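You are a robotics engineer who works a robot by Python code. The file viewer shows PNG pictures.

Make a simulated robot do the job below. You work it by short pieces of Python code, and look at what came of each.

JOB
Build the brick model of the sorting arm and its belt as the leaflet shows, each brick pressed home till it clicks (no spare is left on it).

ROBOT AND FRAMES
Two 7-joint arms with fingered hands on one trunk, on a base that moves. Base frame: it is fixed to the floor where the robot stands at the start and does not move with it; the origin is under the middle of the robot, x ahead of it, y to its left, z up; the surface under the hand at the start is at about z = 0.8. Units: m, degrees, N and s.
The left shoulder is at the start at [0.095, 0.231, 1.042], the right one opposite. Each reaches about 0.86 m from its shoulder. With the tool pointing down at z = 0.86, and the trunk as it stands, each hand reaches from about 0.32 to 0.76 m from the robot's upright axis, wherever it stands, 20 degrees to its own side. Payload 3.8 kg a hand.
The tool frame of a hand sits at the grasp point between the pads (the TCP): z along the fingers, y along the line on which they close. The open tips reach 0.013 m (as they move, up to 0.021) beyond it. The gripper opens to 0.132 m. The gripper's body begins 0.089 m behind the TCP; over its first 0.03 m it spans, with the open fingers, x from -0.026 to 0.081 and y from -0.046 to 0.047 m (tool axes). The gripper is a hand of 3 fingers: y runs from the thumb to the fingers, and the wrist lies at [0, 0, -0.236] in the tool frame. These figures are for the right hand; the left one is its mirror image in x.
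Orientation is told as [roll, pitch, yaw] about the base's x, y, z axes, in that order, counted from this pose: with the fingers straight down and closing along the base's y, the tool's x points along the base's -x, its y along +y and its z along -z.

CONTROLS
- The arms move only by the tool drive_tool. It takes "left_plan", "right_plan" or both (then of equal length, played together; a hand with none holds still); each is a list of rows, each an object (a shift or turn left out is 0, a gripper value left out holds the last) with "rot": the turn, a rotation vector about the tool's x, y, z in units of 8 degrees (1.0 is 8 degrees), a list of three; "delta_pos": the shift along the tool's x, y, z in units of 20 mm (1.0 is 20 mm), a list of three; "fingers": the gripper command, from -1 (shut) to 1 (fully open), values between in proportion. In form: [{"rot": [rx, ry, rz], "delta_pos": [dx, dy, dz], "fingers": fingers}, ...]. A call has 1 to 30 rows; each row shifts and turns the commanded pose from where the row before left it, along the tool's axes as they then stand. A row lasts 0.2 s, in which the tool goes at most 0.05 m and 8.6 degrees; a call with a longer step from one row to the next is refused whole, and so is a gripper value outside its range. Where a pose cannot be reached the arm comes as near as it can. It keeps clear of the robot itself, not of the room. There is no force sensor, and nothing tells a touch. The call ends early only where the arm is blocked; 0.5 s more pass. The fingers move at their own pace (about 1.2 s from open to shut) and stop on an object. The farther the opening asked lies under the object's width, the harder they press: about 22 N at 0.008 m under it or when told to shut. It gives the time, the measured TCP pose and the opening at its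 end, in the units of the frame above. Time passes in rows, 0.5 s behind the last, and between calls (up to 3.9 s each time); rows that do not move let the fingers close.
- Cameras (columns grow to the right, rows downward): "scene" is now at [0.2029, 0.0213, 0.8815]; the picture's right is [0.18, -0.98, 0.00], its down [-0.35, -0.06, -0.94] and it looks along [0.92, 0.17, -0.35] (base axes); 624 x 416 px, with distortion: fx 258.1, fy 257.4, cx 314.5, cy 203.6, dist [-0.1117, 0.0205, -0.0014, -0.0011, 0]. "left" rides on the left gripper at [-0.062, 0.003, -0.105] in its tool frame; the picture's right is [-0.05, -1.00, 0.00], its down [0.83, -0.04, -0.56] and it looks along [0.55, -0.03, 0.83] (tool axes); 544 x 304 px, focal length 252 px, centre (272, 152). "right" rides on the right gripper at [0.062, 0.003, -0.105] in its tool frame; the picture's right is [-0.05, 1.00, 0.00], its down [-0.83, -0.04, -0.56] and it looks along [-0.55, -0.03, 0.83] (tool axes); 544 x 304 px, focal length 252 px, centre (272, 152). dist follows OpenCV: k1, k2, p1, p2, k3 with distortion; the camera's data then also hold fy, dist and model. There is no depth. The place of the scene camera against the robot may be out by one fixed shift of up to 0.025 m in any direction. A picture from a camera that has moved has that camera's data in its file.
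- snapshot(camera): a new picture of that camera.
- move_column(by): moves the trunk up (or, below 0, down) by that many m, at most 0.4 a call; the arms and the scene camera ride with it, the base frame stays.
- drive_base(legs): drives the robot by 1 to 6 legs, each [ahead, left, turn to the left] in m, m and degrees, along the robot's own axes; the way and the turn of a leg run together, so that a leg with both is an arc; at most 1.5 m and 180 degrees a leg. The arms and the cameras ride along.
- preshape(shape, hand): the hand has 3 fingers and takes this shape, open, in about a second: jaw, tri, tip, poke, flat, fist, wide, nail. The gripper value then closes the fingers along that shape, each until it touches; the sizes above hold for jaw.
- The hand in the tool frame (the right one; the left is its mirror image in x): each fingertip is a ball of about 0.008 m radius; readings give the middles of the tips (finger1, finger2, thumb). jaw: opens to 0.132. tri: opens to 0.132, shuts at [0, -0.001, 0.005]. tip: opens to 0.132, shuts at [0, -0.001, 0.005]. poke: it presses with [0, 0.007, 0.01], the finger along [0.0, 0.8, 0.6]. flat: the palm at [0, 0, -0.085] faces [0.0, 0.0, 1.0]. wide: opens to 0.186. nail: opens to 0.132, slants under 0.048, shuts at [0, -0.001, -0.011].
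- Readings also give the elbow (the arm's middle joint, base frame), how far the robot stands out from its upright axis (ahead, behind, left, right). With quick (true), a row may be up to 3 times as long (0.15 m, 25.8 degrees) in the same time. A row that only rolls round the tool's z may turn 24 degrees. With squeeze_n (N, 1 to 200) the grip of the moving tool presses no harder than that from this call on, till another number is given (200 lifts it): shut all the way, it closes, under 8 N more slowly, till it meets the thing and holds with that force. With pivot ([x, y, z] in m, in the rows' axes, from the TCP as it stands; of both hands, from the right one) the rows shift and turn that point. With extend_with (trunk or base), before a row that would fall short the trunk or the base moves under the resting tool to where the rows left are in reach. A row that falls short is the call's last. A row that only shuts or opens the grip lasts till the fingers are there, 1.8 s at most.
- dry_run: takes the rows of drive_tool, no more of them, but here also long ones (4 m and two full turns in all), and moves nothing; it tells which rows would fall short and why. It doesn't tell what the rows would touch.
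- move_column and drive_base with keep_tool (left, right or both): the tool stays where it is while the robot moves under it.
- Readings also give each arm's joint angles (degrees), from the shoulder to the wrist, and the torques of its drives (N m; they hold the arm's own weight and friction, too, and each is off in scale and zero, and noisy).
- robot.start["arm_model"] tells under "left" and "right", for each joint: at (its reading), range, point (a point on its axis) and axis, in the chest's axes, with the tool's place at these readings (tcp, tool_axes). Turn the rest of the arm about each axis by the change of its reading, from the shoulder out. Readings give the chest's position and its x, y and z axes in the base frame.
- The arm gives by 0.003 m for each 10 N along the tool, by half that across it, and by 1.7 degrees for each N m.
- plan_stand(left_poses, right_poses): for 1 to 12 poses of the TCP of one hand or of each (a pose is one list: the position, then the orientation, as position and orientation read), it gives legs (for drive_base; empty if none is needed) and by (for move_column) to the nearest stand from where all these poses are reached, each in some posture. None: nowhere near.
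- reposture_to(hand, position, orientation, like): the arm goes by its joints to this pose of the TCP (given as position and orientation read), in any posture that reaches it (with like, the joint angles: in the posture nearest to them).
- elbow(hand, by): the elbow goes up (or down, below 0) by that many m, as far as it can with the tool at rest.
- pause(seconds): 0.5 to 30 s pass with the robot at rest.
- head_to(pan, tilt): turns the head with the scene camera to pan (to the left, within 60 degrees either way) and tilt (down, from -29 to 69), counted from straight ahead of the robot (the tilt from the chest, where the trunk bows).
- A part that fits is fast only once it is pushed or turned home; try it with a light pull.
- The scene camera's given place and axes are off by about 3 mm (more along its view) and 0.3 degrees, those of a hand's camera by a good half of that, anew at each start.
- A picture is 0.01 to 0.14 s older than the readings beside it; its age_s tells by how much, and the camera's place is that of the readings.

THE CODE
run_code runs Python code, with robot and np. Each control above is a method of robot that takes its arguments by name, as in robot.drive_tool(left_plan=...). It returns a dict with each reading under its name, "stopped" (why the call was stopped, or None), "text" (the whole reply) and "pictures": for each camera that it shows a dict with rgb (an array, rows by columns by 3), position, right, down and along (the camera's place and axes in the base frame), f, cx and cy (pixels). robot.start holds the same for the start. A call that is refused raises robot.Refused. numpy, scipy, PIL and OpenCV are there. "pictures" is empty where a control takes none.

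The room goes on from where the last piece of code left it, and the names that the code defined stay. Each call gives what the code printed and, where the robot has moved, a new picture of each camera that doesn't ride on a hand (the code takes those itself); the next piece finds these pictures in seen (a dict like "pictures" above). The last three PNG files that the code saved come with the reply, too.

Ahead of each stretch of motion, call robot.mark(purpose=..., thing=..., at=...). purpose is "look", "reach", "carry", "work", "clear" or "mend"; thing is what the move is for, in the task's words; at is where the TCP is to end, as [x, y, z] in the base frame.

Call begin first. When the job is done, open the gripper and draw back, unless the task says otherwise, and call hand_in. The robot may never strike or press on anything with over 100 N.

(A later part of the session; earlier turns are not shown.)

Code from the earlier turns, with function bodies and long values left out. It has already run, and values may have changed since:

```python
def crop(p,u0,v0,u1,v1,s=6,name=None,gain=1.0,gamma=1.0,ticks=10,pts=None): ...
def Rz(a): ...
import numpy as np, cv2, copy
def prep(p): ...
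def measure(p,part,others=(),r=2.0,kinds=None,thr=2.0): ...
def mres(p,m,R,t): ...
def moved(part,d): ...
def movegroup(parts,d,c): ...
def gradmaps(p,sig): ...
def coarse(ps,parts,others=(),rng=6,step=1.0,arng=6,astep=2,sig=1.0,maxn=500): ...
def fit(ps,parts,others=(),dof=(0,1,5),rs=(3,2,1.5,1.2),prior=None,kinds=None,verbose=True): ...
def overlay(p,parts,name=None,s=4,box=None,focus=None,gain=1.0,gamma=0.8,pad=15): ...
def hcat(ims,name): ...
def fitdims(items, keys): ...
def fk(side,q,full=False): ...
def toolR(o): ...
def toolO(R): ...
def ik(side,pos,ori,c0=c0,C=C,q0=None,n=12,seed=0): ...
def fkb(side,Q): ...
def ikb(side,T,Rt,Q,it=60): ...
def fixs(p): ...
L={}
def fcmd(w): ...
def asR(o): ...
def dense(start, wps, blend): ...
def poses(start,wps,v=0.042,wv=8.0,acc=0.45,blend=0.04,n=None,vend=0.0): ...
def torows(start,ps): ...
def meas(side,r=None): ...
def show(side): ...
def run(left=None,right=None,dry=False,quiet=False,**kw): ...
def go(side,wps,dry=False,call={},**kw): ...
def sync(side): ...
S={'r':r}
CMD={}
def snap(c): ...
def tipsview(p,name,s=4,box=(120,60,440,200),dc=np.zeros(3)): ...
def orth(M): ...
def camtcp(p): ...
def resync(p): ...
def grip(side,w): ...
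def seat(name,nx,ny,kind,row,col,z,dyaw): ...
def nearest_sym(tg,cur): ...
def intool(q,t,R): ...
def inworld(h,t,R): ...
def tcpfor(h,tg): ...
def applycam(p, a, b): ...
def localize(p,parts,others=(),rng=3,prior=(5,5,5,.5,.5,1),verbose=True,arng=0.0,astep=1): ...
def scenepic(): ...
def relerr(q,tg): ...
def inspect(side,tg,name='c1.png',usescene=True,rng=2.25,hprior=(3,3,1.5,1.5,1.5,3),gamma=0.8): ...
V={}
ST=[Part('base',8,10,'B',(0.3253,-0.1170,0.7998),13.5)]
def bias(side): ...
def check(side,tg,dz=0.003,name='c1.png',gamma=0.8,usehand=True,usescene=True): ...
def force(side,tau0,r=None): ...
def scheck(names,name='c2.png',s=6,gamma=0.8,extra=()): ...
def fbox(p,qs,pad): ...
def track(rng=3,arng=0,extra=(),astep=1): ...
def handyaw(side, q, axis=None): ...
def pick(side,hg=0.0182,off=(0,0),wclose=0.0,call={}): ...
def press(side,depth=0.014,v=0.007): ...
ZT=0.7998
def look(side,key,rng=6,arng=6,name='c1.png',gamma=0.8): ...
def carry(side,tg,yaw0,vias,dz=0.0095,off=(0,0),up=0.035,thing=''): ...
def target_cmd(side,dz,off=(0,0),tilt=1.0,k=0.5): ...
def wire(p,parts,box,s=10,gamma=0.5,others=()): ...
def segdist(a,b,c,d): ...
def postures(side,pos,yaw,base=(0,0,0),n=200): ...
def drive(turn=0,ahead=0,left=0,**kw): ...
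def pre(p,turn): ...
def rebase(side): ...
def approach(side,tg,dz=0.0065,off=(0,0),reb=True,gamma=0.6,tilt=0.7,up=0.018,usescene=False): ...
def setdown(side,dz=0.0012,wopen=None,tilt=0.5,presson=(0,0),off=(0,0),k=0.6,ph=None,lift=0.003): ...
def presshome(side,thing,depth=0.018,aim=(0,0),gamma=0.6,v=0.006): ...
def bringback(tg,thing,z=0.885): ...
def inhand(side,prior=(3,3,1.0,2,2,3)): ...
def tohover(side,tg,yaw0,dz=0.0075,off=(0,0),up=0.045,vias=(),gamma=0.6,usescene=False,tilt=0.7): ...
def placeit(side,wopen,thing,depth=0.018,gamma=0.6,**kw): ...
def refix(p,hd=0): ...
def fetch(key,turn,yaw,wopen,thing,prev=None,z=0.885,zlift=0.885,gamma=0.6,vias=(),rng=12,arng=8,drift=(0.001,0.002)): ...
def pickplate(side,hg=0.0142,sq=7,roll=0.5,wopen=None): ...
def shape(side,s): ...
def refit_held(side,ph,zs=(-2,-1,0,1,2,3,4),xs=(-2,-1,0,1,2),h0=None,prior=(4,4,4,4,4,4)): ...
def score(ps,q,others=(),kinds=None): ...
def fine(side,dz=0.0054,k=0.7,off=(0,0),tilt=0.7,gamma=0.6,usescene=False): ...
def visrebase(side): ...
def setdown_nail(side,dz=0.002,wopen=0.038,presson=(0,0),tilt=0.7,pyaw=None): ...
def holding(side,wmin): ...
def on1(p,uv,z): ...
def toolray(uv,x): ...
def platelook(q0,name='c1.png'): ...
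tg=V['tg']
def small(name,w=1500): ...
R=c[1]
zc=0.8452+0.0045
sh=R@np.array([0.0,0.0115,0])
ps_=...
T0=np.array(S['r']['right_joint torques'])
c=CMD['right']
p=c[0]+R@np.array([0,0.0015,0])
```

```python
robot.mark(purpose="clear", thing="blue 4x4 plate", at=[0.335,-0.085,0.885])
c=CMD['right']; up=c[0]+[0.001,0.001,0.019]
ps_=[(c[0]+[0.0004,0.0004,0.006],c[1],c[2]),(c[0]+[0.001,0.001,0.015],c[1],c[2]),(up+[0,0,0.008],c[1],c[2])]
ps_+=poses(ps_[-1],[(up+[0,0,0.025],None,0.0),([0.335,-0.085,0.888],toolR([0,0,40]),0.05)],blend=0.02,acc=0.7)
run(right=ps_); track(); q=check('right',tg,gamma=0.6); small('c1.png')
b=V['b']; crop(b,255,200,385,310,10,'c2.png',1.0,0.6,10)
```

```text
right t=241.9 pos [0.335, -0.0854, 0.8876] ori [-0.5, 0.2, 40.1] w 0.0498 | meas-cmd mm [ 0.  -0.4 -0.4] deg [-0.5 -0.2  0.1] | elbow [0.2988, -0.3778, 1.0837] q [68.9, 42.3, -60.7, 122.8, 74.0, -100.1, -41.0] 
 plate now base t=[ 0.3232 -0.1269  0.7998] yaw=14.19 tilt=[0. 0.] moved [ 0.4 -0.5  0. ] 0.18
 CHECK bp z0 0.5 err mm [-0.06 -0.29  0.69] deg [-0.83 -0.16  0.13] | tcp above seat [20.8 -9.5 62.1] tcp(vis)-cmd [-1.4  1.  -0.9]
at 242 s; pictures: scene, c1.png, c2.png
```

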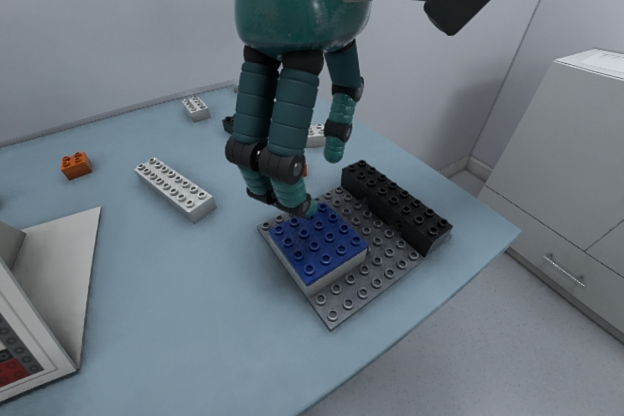

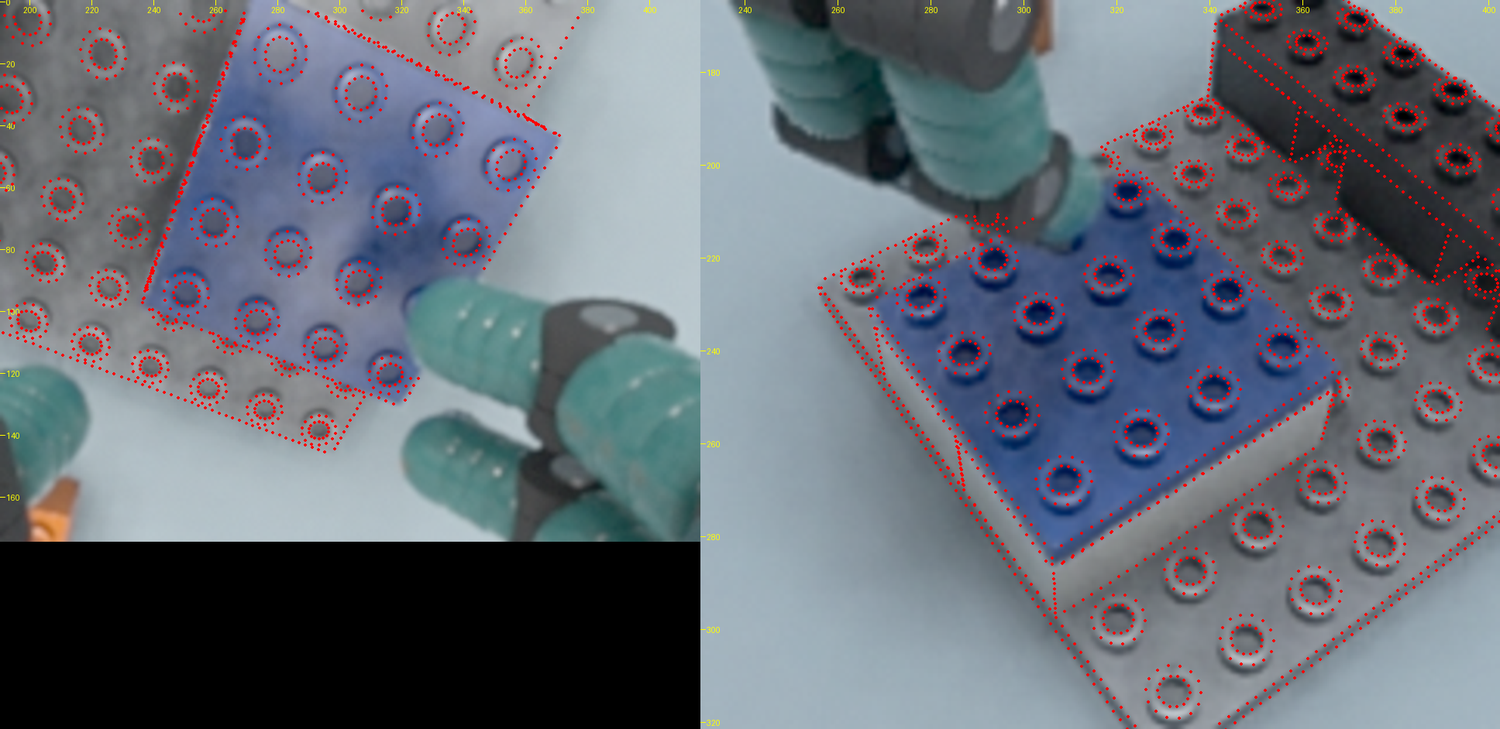

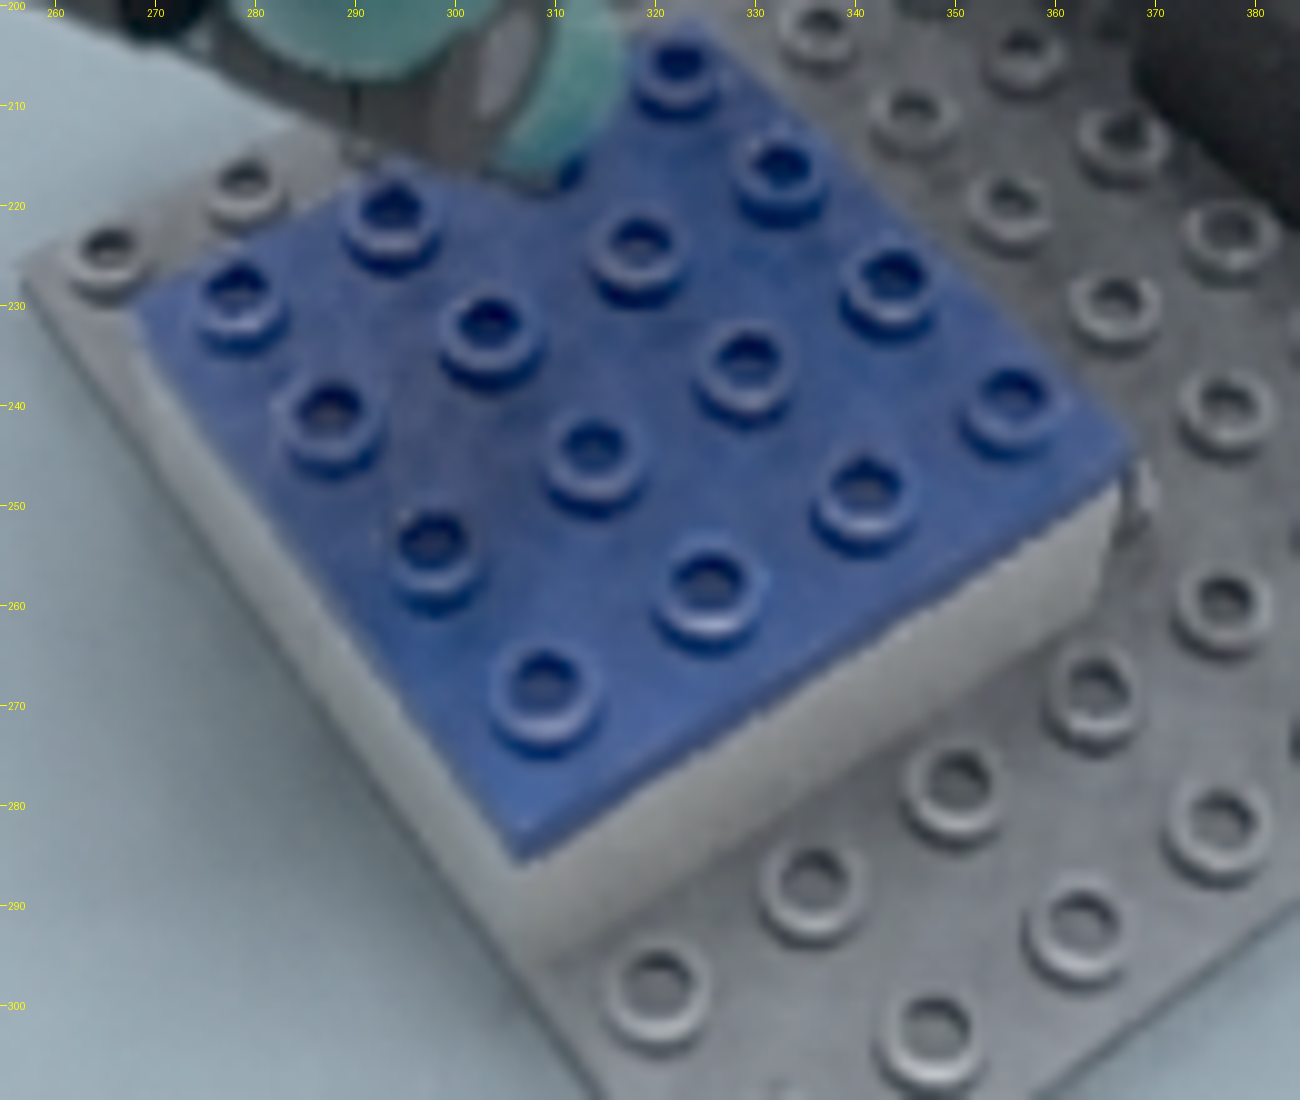

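```python
a,b=V['a'],V['b']; oth=list(ST)
for nm,pp in (('hand',[a]),('scene',[b]),('both',[a,b])):
    q1=fit(pp,[tg],oth,dof=(2,),rs=(2,1.5,1.2),verbose=False)[0]; q3=fit(pp,[q1],oth,dof=(2,3,4),rs=(1.5,1.2,1.2),verbose=False)[0]
    tg2=nearest_sym(seat('bp',4,4,'p',3.5,1.5,0.0192,0),tg)
    q1=fit(pp,[tg2],oth,dof=(2,),rs=(2,1.5,1.2),verbose=False)[0]; q3=fit(pp,[q1],oth,dof=(2,3,4),rs=(1.5,1.2,1.2),verbose=False)[0]
    print(nm,np.round(relerr(q1,tg2)[0],2),[np.round(x,2) for x in relerr(q3,tg2)])
```

```text
hand [0.   0.   0.96] [array([0.  , 0.  , 0.96]), array([-1.34, -0.34, -0.  ])]
scene [0.   0.   0.02] [array([0.  , 0.  , 0.16]), array([-0.63, -0.28, -0.  ])]
both [0.   0.   0.21] [array([0.  , 0.  , 0.42]), array([-0.96, -0.53, -0.  ])]
at 242 s; pictures: none, as the robot has not moved
```

```python
tg=nearest_sym(seat('bp',4,4,'p',3.5,1.5,0.0192,0),tg); V['tg']=tg
R=toolR([0,0,tg.yaw%90+45]); print(toolO(R)); P_=tg.t+R@np.array([0,0.0025,0])-np.array([-0.0014,0.0018,0]); P_[2]=0.852
robot.mark(purpose="mend", thing="blue 4x4 plate", at=[float(P_[0]),float(P_[1]),0.843])
ps_=poses(CMD['right'],[(P_+[0.003,0,0.018],R,0.0),(P_,R,0.0)],v=0.015,blend=0.015)
run(right=ps_); print(S['r']['right_fingertips']); T0=np.array(S['r']['right_joint torques'])
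q=check('right',tg,gamma=0.6); print('tcp in tool axes',np.round(R.T@(V['t']-tg.t)*1e3,1)); small('c1.png')
```

```text
[ 0.          0.         59.18941877]
right t=244.5 pos [0.3104, -0.0818, 0.8527] ori [-0.4, 0.3, 59.4] w 0.0 | meas-cmd mm [-0.3 -0.9  0.7] deg [-0.5 -0.2  0.2] | elbow [0.2959, -0.3754, 1.0698] q [66.8, 41.7, -66.5, 125.4, 69.1, -96.4, -56.7] 
[[0.0122, 0.0026, 0.0043], [-0.0115, 0.0017, 0.004], [-0.0002, -0.0014, 0.0021]]
 CHECK bp z0 0.0 err mm [-0.1   0.07  0.2 ] deg [-0.38 -0.14  0.16] | tcp above seat [-2.9  0.6 27.1] tcp(vis)-cmd [-2.3  0.4  0.1]
tcp in tool axes [  1.6   2.5 -27.1]
at 245 s; pictures: scene, c1.png
```

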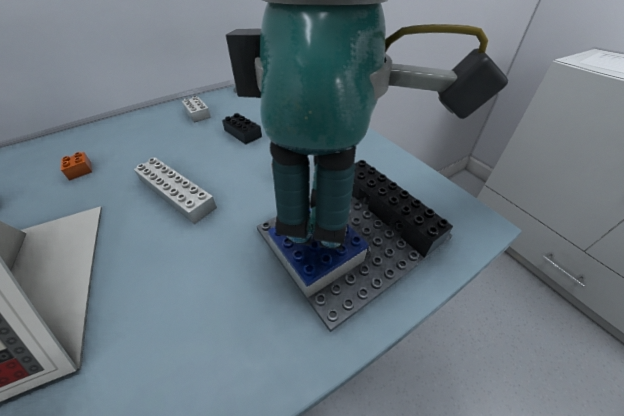

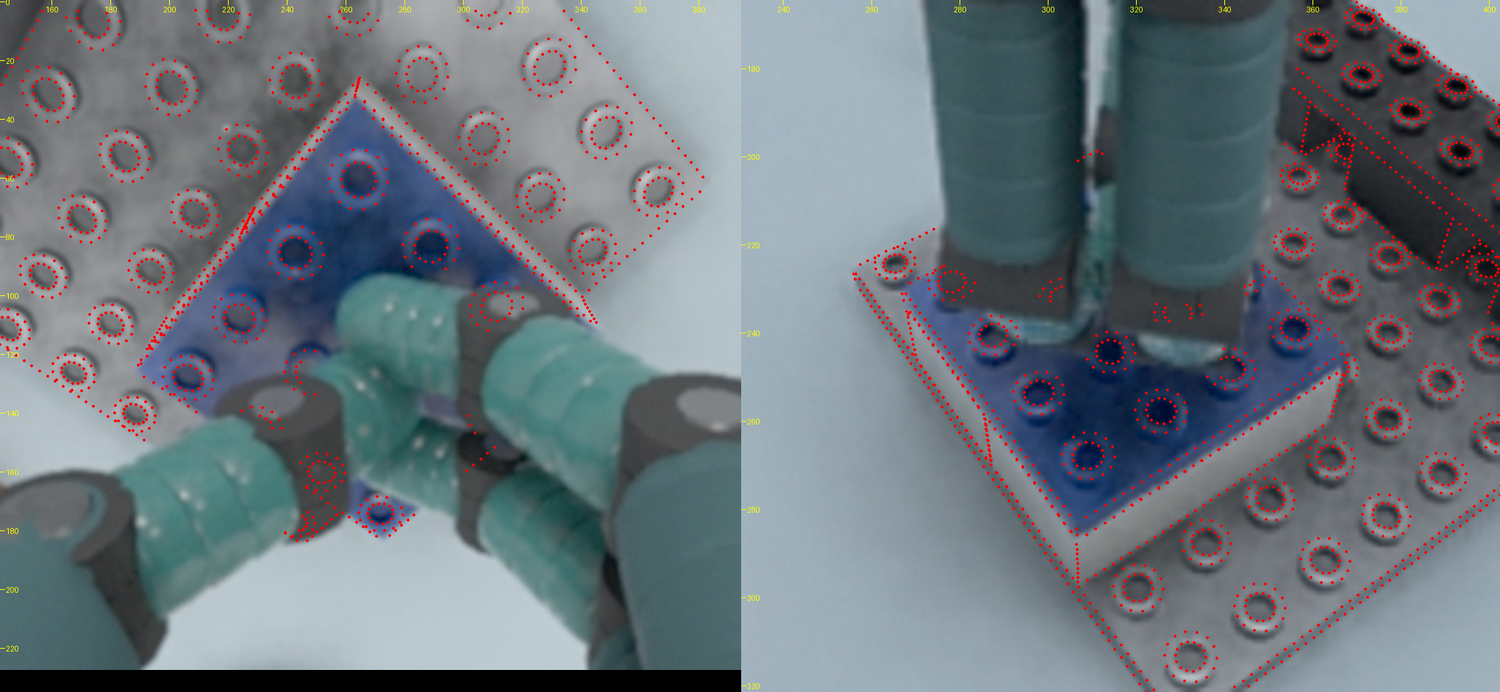

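```python
c=CMD['right']; p=c[0]+R@np.array([-0.0012,-0.0028,0])
go('right',[([p[0],p[1],p[2]-0.003],None,None),([p[0],p[1],0.8290],None,None)],v=0.007,blend=0.001)
print(force('right',T0),S['r']['right_fingertips']); q=check('right',tg,gamma=0.6); print('tcp in tool axes',np.round(R.T@(V['t']-tg.t)*1e3,1)); small('c1.png')
```

```text
right t=248.5 pos [0.3111, -0.0799, 0.8466] ori [-0.7, -0.1, 59.7] w 0.0 | meas-cmd mm [-2.6  1.4 17.6] deg [-0.3 -0.7  0.5] | elbow [0.2937, -0.3784, 1.0643] q [66.1, 41.5, -67.2, 124.5, 67.8, -95.4, -57.8] 
[-8.4 -2.4 43.9] [[0.0117, 0.0, 0.0014], [-0.0117, -0.0003, 0.0006], [0.0, -0.0016, 0.0026]]
 CHECK bp z0 0.0 err mm [ 0.22  0.03 -0.4 ] deg [ 0.3  -0.32  0.05] | tcp above seat [-2.   1.7 20. ] tcp(vis)-cmd [-4.7  2.1 16. ]
tcp in tool axes [  0.2   2.7 -20. ]
at 248 s; pictures: scene, c1.png
```

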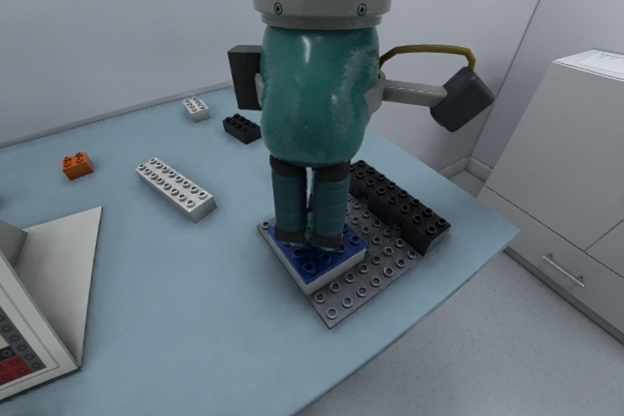

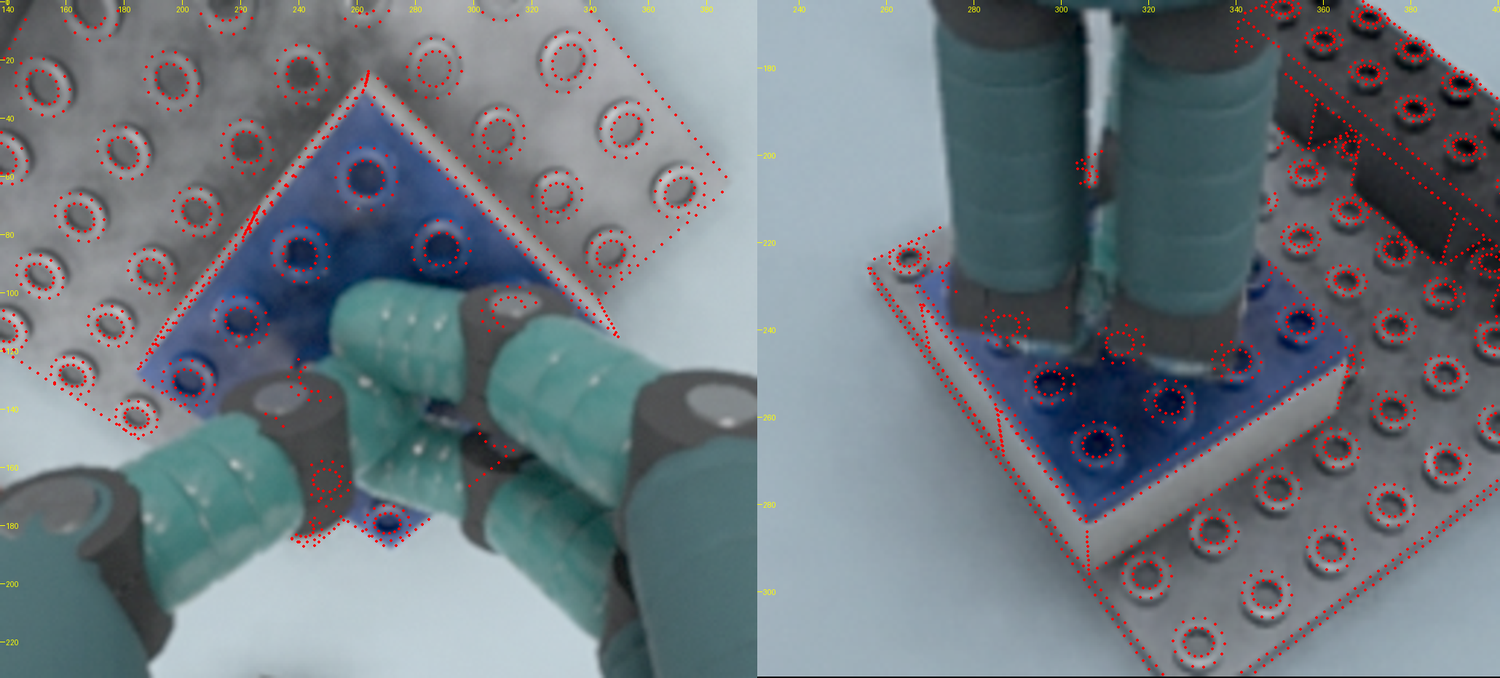

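```python
ST.append(V['tg']); print([s.name for s in ST])
q=fetch('red',26,0,0.05,'red 2x2 brick',['bp'],drift=(-0.002,0.001)); small('c2.png')
```

```text
['base', 'wA', 'wB', 'k1', 'k2', 'k3', 'kp', 'bp']
right t=252.1 pos [0.5104, -0.4514, 0.8909] ori [-0.2, -0.4, -26.3] w 0.0483 | meas-cmd mm [-0.6 -1.1  5.9] deg [-0.4 -0.3  0.1] | elbow [0.2133, -0.4982, 1.1413] q [60.1, 69.5, -47.6, 74.3, 81.7, -88.6, -48.6] 
 plate now base t=[ 0.3229 -0.1275  0.7998] yaw=14.24 tilt=[0. 0.] moved [-0.2 -0.6  0. ] 0.05
 loc scene shift mm [ 0.05 -0.04 -0.11] deg [ 0.04  0.01 -0.01]
 SEAT bp dz -0.10 mm | with tilt dz -0.08 [-0.14 -0.02]
 base [ 0.0005 -0.0017 -0.4   ] -> [ 2.40e-03 -1.10e-03  2.63e+01] t 253.9  chest [-0.0105, -0.0053, 1.1784]
right t=253.9 pos [0.6581, -0.1741, 0.8887] ori [-0.3, -0.3, 0.5] w 0.0483 | meas-cmd mm [-1.9 -1.6  3.7] deg [-0.3 -0.3  0.2] | elbow [0.4159, -0.3502, 1.1366] q [60.1, 69.5, -47.7, 74.3, 81.6, -88.6, -48.6] 
 rebase [-2.  -1.3  4.5]
 fit red t=[ 0.6617 -0.1756  0.7998] yaw=2.53 tilt=[0. 0.] n=230/236 rms=0.24 sd [0.06 0.06 0.28]
 tcp(cam)-cmd [-0.   0.2  0.5] free z 0.7983 part in tool [-3.6 -1.8 89.7]
at 254 s; pictures: scene, c1.png, c2.png
```

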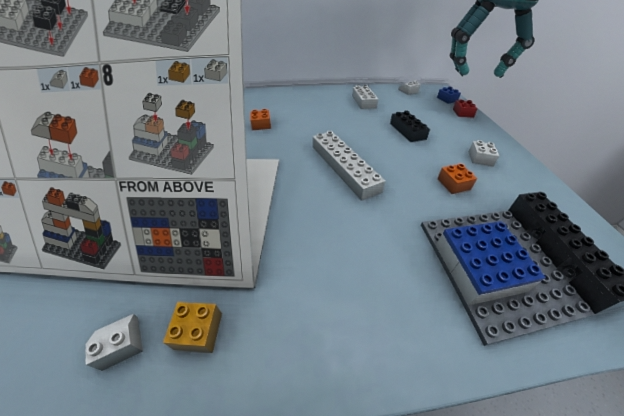

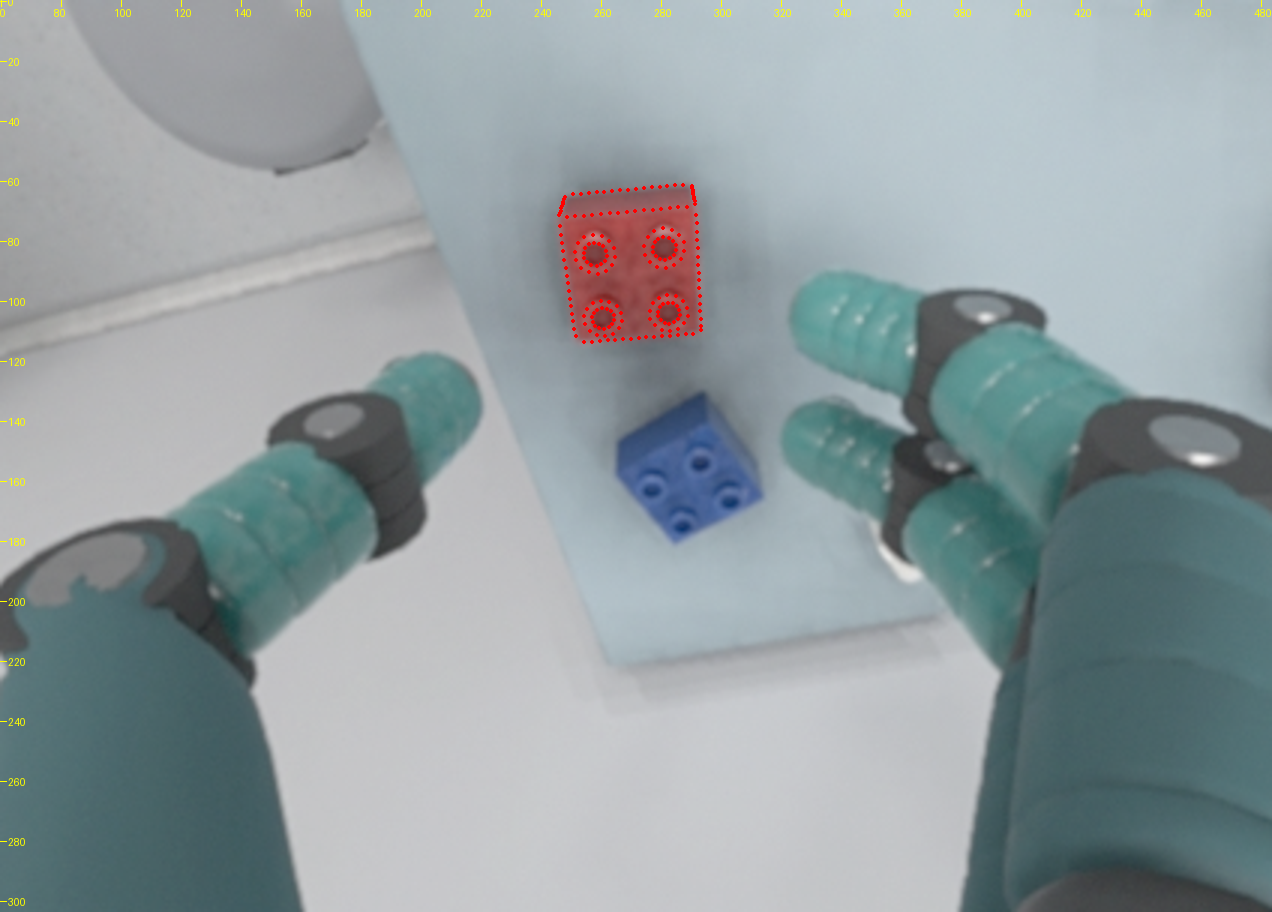

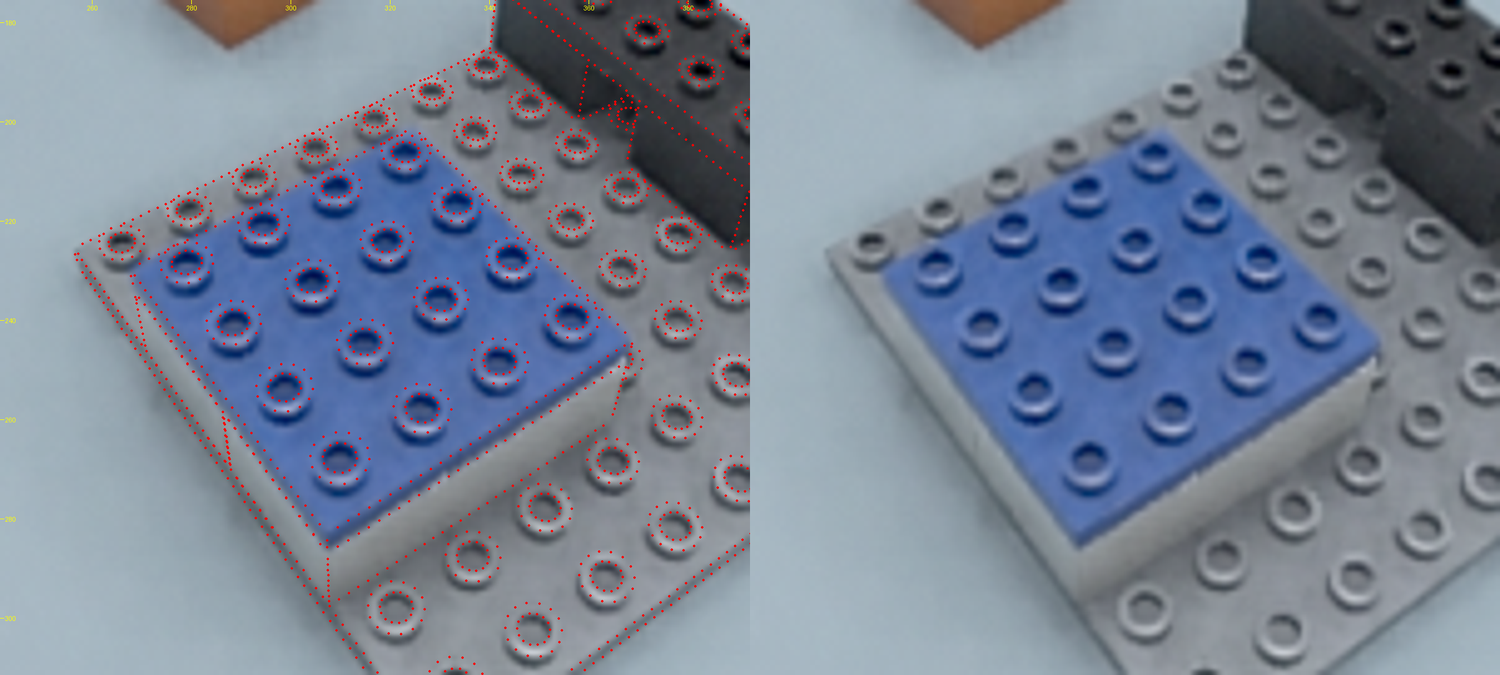

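```python
ph=V['ph']; g=fit([ph],coarse([ph],[L['blue']],rng=10,arng=10),dof=(0,1,5))[0]; L['blue']=g
print('wall',[np.round(on1(ph,uv,ZT),3) for uv in ((263,221),(360,207),(220,115))])
PS26=scenepic()
g=pick('right',hg=0.018,wclose=0.021); overlay(V['gph'],[g],'c1.png',3,box=[120,0,420,260],gamma=0.6)
```

```text
fit blue t=[ 0.7248 -0.1619  0.8   ] yaw=32.06 tilt=[0. 0.] n=241/260 rms=0.25 sd [0.08 0.07 0.31]
wall [array([ 0.822, -0.192,  0.8  ]), array([ 0.803, -0.085,  0.8  ]), array([ 0.687, -0.22 ,  0.8  ])]
right t=256.5 pos [0.6619, -0.1762, 0.8167] ori [-0.3, -0.4, 2.4] w 0.0286 | meas-cmd mm [ 0.2 -0.6 -1.1] deg [-0.3 -0.4 -0.1] | elbow [0.4146, -0.3356, 1.1035] q [55.7, 64.3, -49.2, 68.4, 78.2, -81.5, -53.2] 
 tips [[0.0119, 0.0215, 0.0041], [-0.0117, 0.0221, 0.0049], [0.0003, -0.0206, 0.0034]]
 fit red t=[ 0.6627 -0.175   0.8019] yaw=1.95 tilt=[0.01 0.34] n=211/215 rms=0.32 sd [0.18 0.12 0.26 0.33 0.27 0.26]
 held [-0.37 -0.26 16.69] [-0.3  0.1]
at 257 s; pictures: scene, c1.png
```

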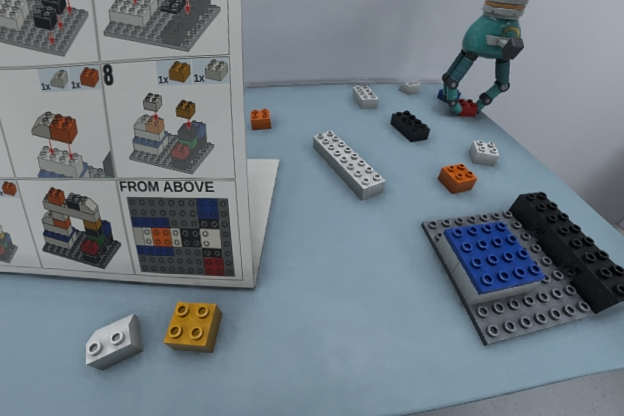

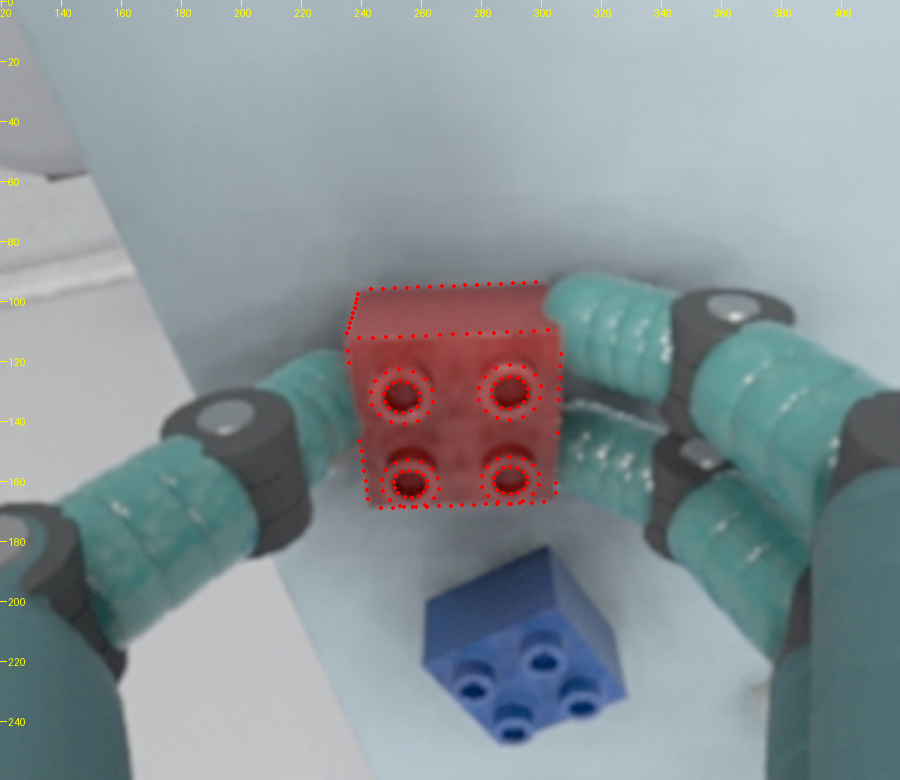

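```python
tg=seat('red',2,2,'b',0.5,7.5,0.0256,0); bringback(tg,'red 2x2 brick'); holding('right',0.026)
tg=seat('red',2,2,'b',0.5,7.5,0.0256,0); q=tohover('right',tg,14,dz=0.0075,up=0.04,usescene=True); small('c1.png')
```

```text
right t=257.8 pos [0.6623, -0.1769, 0.8852] ori [-0.3, -0.4, 2.4] w 0.0279 | meas-cmd mm [ 0.6 -1.3  0.2] deg [-0.3 -0.4 -0.1] | elbow [0.4161, -0.3492, 1.1329] q [59.3, 68.7, -46.6, 73.2, 80.7, -88.5, -51.4] 
 base [ 2.40e-03 -1.00e-03  2.63e+01] -> [-0.0015  0.     -0.4   ] t 259.6  chest [-0.0117, 0.0002, 1.1781]
right t=259.6 pos [0.5117, -0.4529, 0.8845] ori [-0.3, -0.4, -24.3] w 0.028 | meas-cmd mm [ 2.6 -0.7 -0.5] deg [-0.4 -0.2 -0.1] | elbow [0.2164, -0.496, 1.1313] q [59.2, 68.7, -46.6, 73.1, 80.7, -88.5, -51.4] 
 rebase [ 3.6 -0.1 -0.7]
 plate now base t=[ 0.3229 -0.1274  0.7998] yaw=14.23 tilt=[0. 0.] moved [-0.1  0.1  0. ] -0.01
 in hand [-0.6  -0.55 16.79] tilt [0.1  0.32]
right t=262.8 pos [0.2871, -0.187, 0.8544] ori [0.1, 0.2, 14.5] w 0.028 | meas-cmd mm [-0.6 -1.6 -1.7] deg [-0.2  0.1 -0.1] | elbow [0.2191, -0.48, 1.0726] q [52.1, 60.2, -55.3, 137.0, 69.0, -95.5, -22.6] 
 loc right shift mm [ 0.26 -1.42  0.03] deg [-0.03  0.27  0.14]
 hand only: err v,w,z mm [-1.31  0.1   5.17] deg [-0.52 -0.19 -0.09]
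 loc scene shift mm [ 0.09 -0.11 -0.08] deg [-0.02 -0.   -0.02]
 fit red t=[ 0.2866 -0.1862  0.837 ] yaw=13.76 tilt=[-0.28  0.89] n=290/340 rms=0.33 sd [0.14 0.16 0.17 0.43 0.28 0.28]
 both     : err v,w,z mm [-1.6  -0.03  5.6 ] deg [-0.93 -0.06 -0.48]
 in hand [-0.46 -0.66 16.13] change [ 0.14 -0.11 -0.65] [0.51 0.1  0.25]
 tcp(vis)-cmd [-1.69 -0.19 -2.96] [-0.28 -0.21 -0.22]
at 263 s; pictures: scene, c1.png
```

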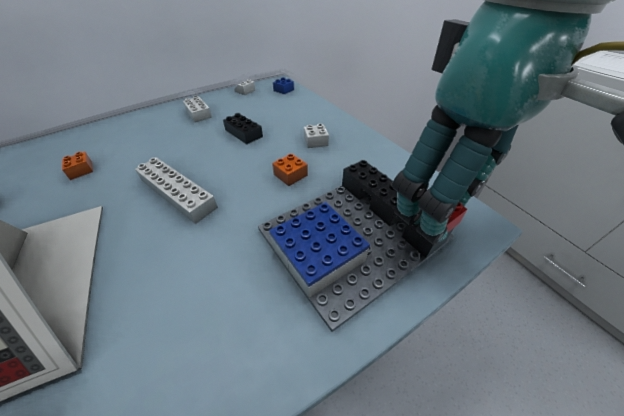

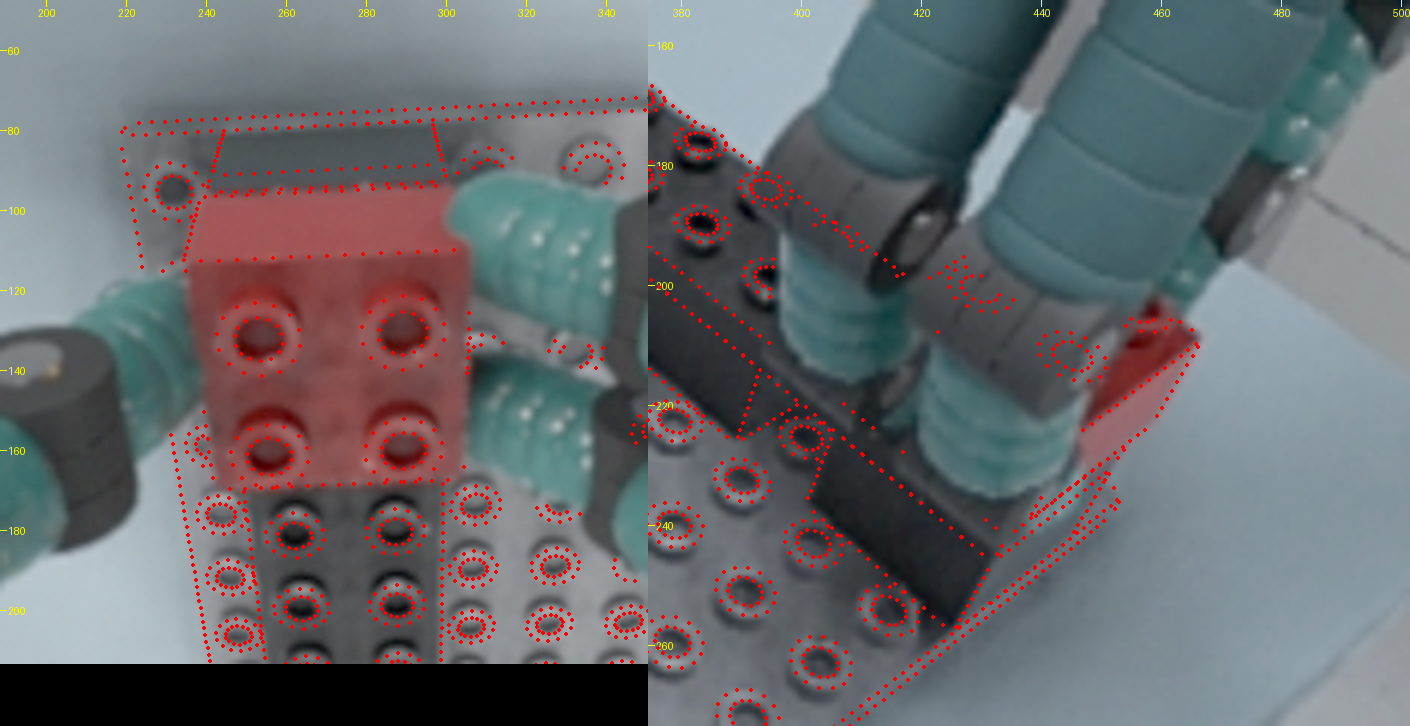

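```python
def errxy(): e=relerr(V['q'],V['tg']); return float(np.hypot(*e[0][:2]))
q=fine('right',dz=0.0056,k=0.8,usescene=True)
if errxy()<0.9:
    visrebase('right'); q=placeit('right',0.042,'red 2x2 brick',depth=0.0185)
small('c1.png'); small('c3.png')
```

```text
right t=263.4 pos [0.2887, -0.187, 0.8552] ori [0.4, -0.1, 15.0] w 0.028 | meas-cmd mm [-0.3 -1.8 -0.4] deg [-0.4 -0.3 -0.1] | elbow [0.2154, -0.4789, 1.0736] q [52.0, 60.4, -55.1, 136.8, 69.0, -94.8, -23.5] 
 loc right shift mm [ 0.87 -0.72  0.28] deg [-0.06  0.29  0.1 ]
 hand only: err v,w,z mm [0.26 0.46 5.52] deg [-0.39 -0.32  0.44]
 loc scene shift mm [ 0.19 -0.17 -0.14] deg [-0.02  0.01  0.01]
 fit red t=[ 0.2882 -0.1853  0.837 ] yaw=14.51 tilt=[-0.34  0.43] n=289/343 rms=0.33 sd [0.14 0.14 0.17 0.39 0.29 0.27]
 both     : err v,w,z mm [0.18 0.43 5.61] deg [-0.5  -0.22  0.27]
 in hand [-0.33 -0.6  16.03] change [ 0.13  0.06 -0.1 ] [ 0.    0.14 -0.24]
 tcp(vis)-cmd [-1.29  0.32 -2.55] [-0.4  -0.59 -0.19]
right t=269.0 pos [0.2891, -0.1897, 0.8741] ori [-0.4, -0.3, 15.0] w 0.0 | meas-cmd mm [ 0.8 -2.  -0.1] deg [-0.3 -0.4  0.2] | elbow [0.2214, -0.4775, 1.0852] q [54.2, 61.3, -53.3, 138.2, 72.3, -96.8, -22.3] 
 CHECK red z0 3.5 err mm [0.02 0.15 3.64] deg [-0.04 -0.25 -0.06] | tcp above seat [-0.5 -1.2 41.9] tcp(vis)-cmd [-0.3  0.7 -0.9]
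 recentre [ 0.1 -0.2 -0. ]
right t=270.8 pos [0.2888, -0.1858, 0.8627] ori [0.1, -0.7, 15.0] w 0.0 | meas-cmd mm [ 0.4  2.1 12.8] deg [ 0.3 -0.7  0.2] | elbow [0.2177, -0.4806, 1.0784] q [52.8, 61.0, -54.3, 137.6, 69.9, -95.4, -23.2] 
 force [-1.8  3.5 34.5] [[0.0119, -0.0001, 0.0014], [-0.013, -0.001, 0.0027], [-0.0005, -0.0006, 0.0005]]
 CHECK red z0 0.0 err mm [-0.05  0.18  0.27] deg [-0.24  0.16  0.22] | tcp above seat [-0.1  1.5 30.7] tcp(vis)-cmd [-0.7  3.6 12.2]
 tip centre above part top: 9.5 (10.0-10.9 when home)
at 271 s; pictures: scene, c3.png, c1.png
```

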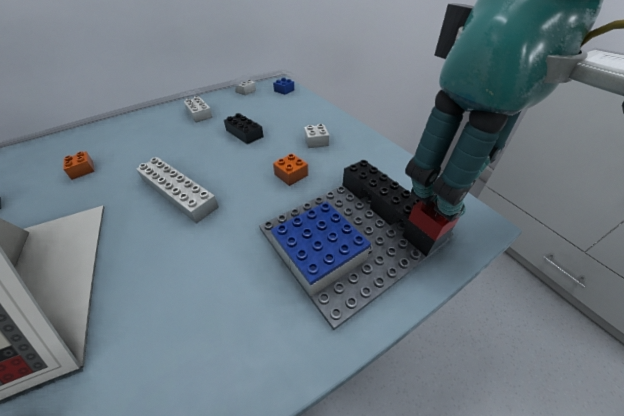

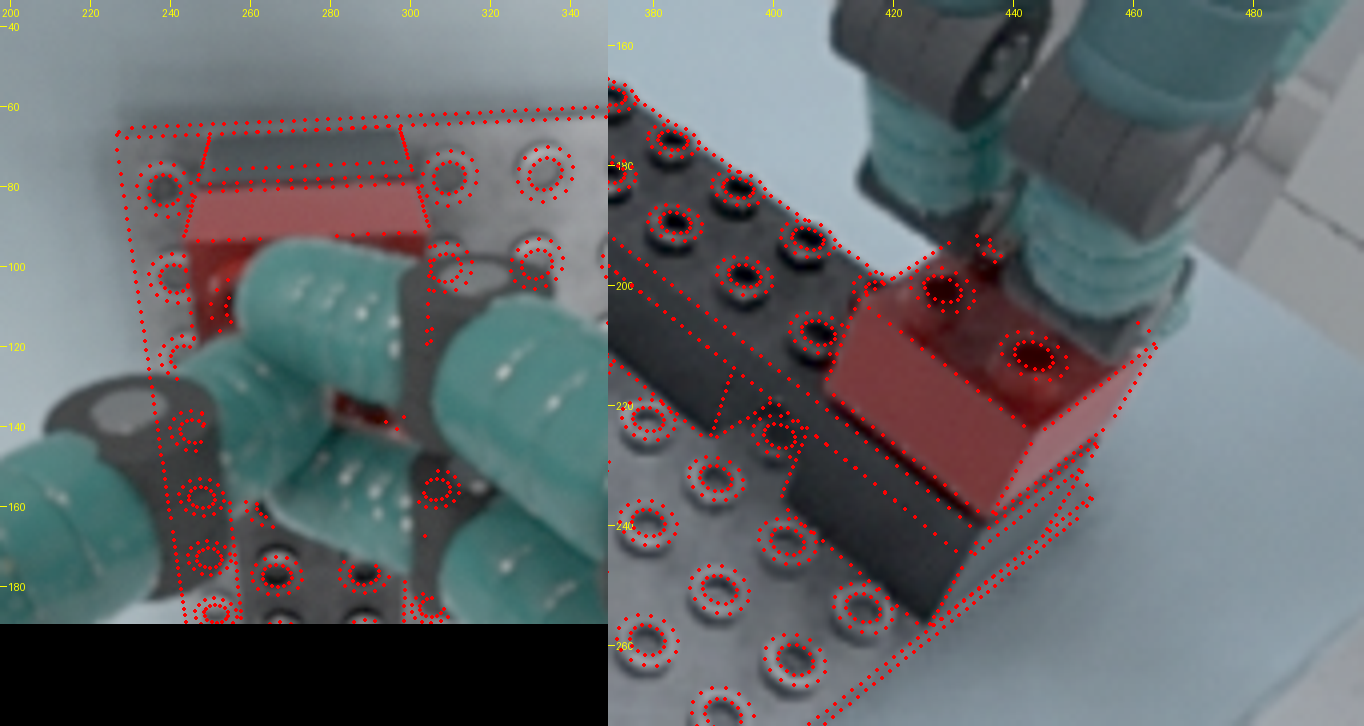

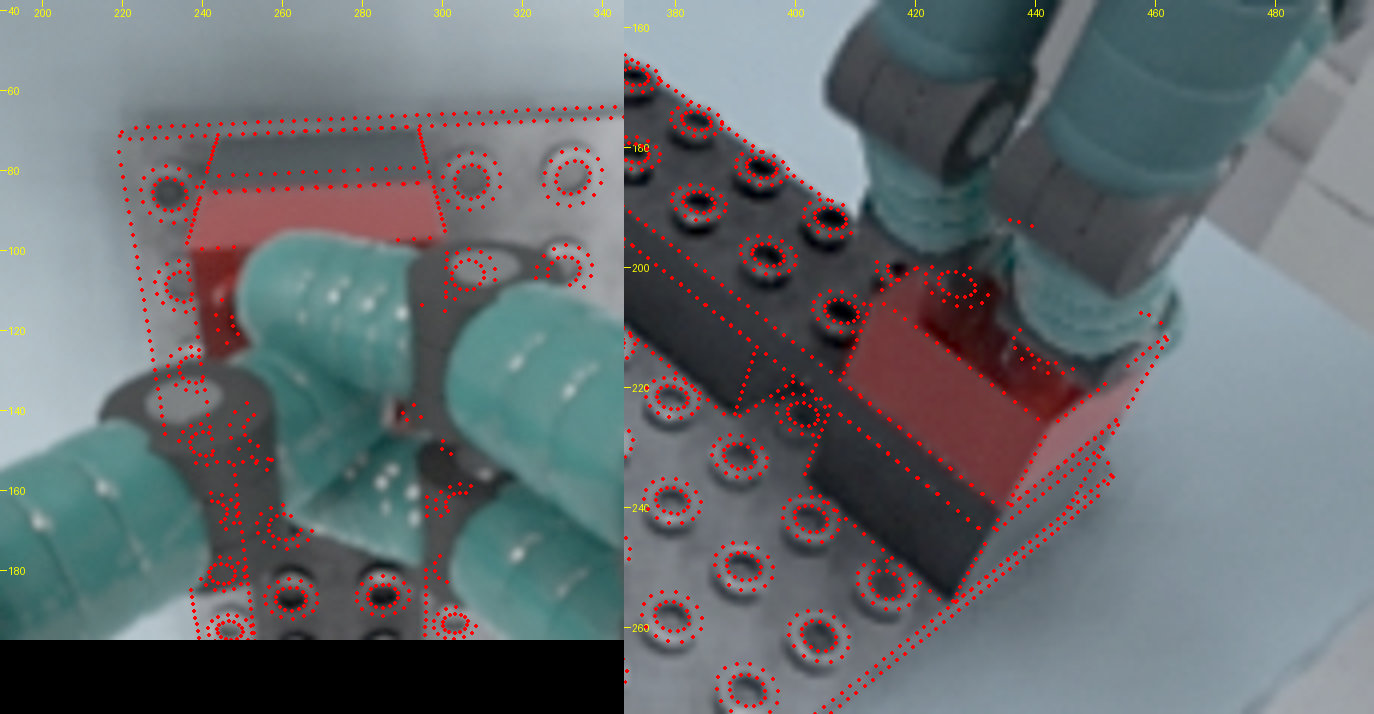

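```python
ST.append(V['tg'])
ps=scenepic(); print([np.round(on1(ps,uv,0.0),2) for uv in ((505,258),(560,300),(620,343),(470,172),(440,178))])
print(np.round(ps['position'],3))
# yellow and s1 from the picture taken at heading 26
p=PS26; crop(p,70,285,240,385,7,'c1.png',1.0,0.8,10)
```

```text
[array([ 0.45, -1.12,  0.  ]), array([ 0.18, -1.19,  0.  ]), array([-0.05, -1.26,  0.  ]), array([ 1.04, -1.46,  0.  ]), array([ 1.06, -1.22,  0.  ])]
[ 0.182 -0.028  1.011]
at 271 s; pictures: c1.png
```

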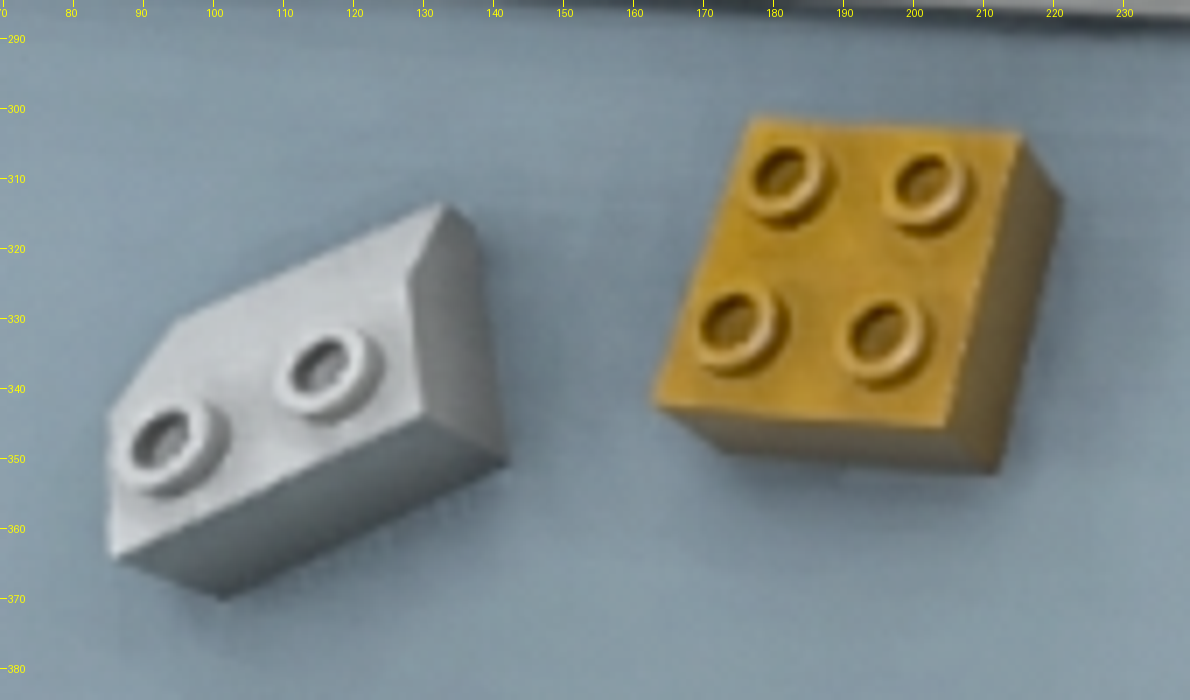

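```python
st=[on1(p,uv,ZT+0.0234) for uv in ((175,331),(182,310),(202,311),(196,333))]
cc=np.mean(st,0); d=(st[1]-st[0])+(st[2]-st[3]); g=L['red'].copy(); g.name='yellow'; g.t=np.r_[cc[:2],ZT]; g.R=Rz(np.degrees(np.arctan2(d[1],d[0])))
L['yellow']=fit([p],coarse([p],[g],rng=3,arng=4),dof=(0,1,5))[0]
a_,b_=[on1(p,uv,ZT+0.0234) for uv in ((93.5,348),(116.5,337.5))]; d=(a_-b_)[:2]; d/=np.linalg.norm(d); n=np.array([d[1],-d[0]])
g=L['s2'].copy(); g.name='s1'; g.t=np.r_[((a_+b_)/2)[:2]+0.008*n,ZT]; g.R=Rz(np.degrees(np.arctan2(n[1],n[0]))); L['s1']=fit([p],coarse([p],[g],rng=3,arng=4),dof=(0,1,5))[0]
overlay(p,[L['yellow'],L['s1']],'c3.png',6,box=[70,285,240,385])
q=fetch('blue',38,32,0.05,'blue 2x2 brick',['red'],z=0.885,zlift=0.895); small('c2.png')
```

```text
fit yellow t=[0.2329 0.1543 0.7998] yaw=4.82 tilt=[0. 0.] n=250/260 rms=0.28 sd [0.06 0.06 0.28]
 fit s1 t=[0.214  0.2144 0.7998] yaw=37.10 tilt=[0. 0.] n=163/195 rms=0.29 sd [0.07 0.09 0.31]
right t=274.9 pos [0.4664, -0.5818, 0.8875] ori [-0.3, 0.1, -6.3] w 0.0486 | meas-cmd mm [-0.7 -3.9  2.5] deg [-0.3  0.1  0.1] | elbow [0.1754, -0.5226, 1.1453] q [52.8, 77.4, -44.0, 62.6, 86.2, -85.3, -88.3] 
 plate now base t=[ 0.3231 -0.1281  0.7998] yaw=14.52 tilt=[0. 0.] moved [ 0.2 -0.6  0. ] 0.29
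 loc scene shift mm [ 0.09 -0.09 -0.19] deg [-0.03  0.01 -0.01]
 SEAT red dz -0.09 mm | with tilt dz -0.09 [-0.04  0.15]
 base [-1.5e-03 -1.0e-04 -4.0e-01] -> [5.0e-04 3.0e-04 3.8e+01] t 277.2  chest [-0.0084, -0.0076, 1.1782]
right t=277.2 pos [0.727, -0.1654, 0.8864] ori [-0.5, -0.1, 32.0] w 0.0484 | meas-cmd mm [ 0.4 -3.9  1.4] deg [-0.4 -0.3 -0. ] | elbow [0.4593, -0.3049, 1.1513] q [52.9, 77.4, -44.0, 62.7, 86.1, -85.3, -88.2] 
 rebase [ 0.5 -3.3  1. ]
 fit blue t=[ 0.7256 -0.1624  0.7998] yaw=31.98 tilt=[0. 0.] n=230/237 rms=0.28 sd [0.06 0.06 0.3 ]
 tcp(cam)-cmd [ 0.1  0.4 -0.3] free z 0.7978 part in tool [ 0.   2.9 86.2]
at 277 s; pictures: scene, c3.png, c1.png, c2.png
```

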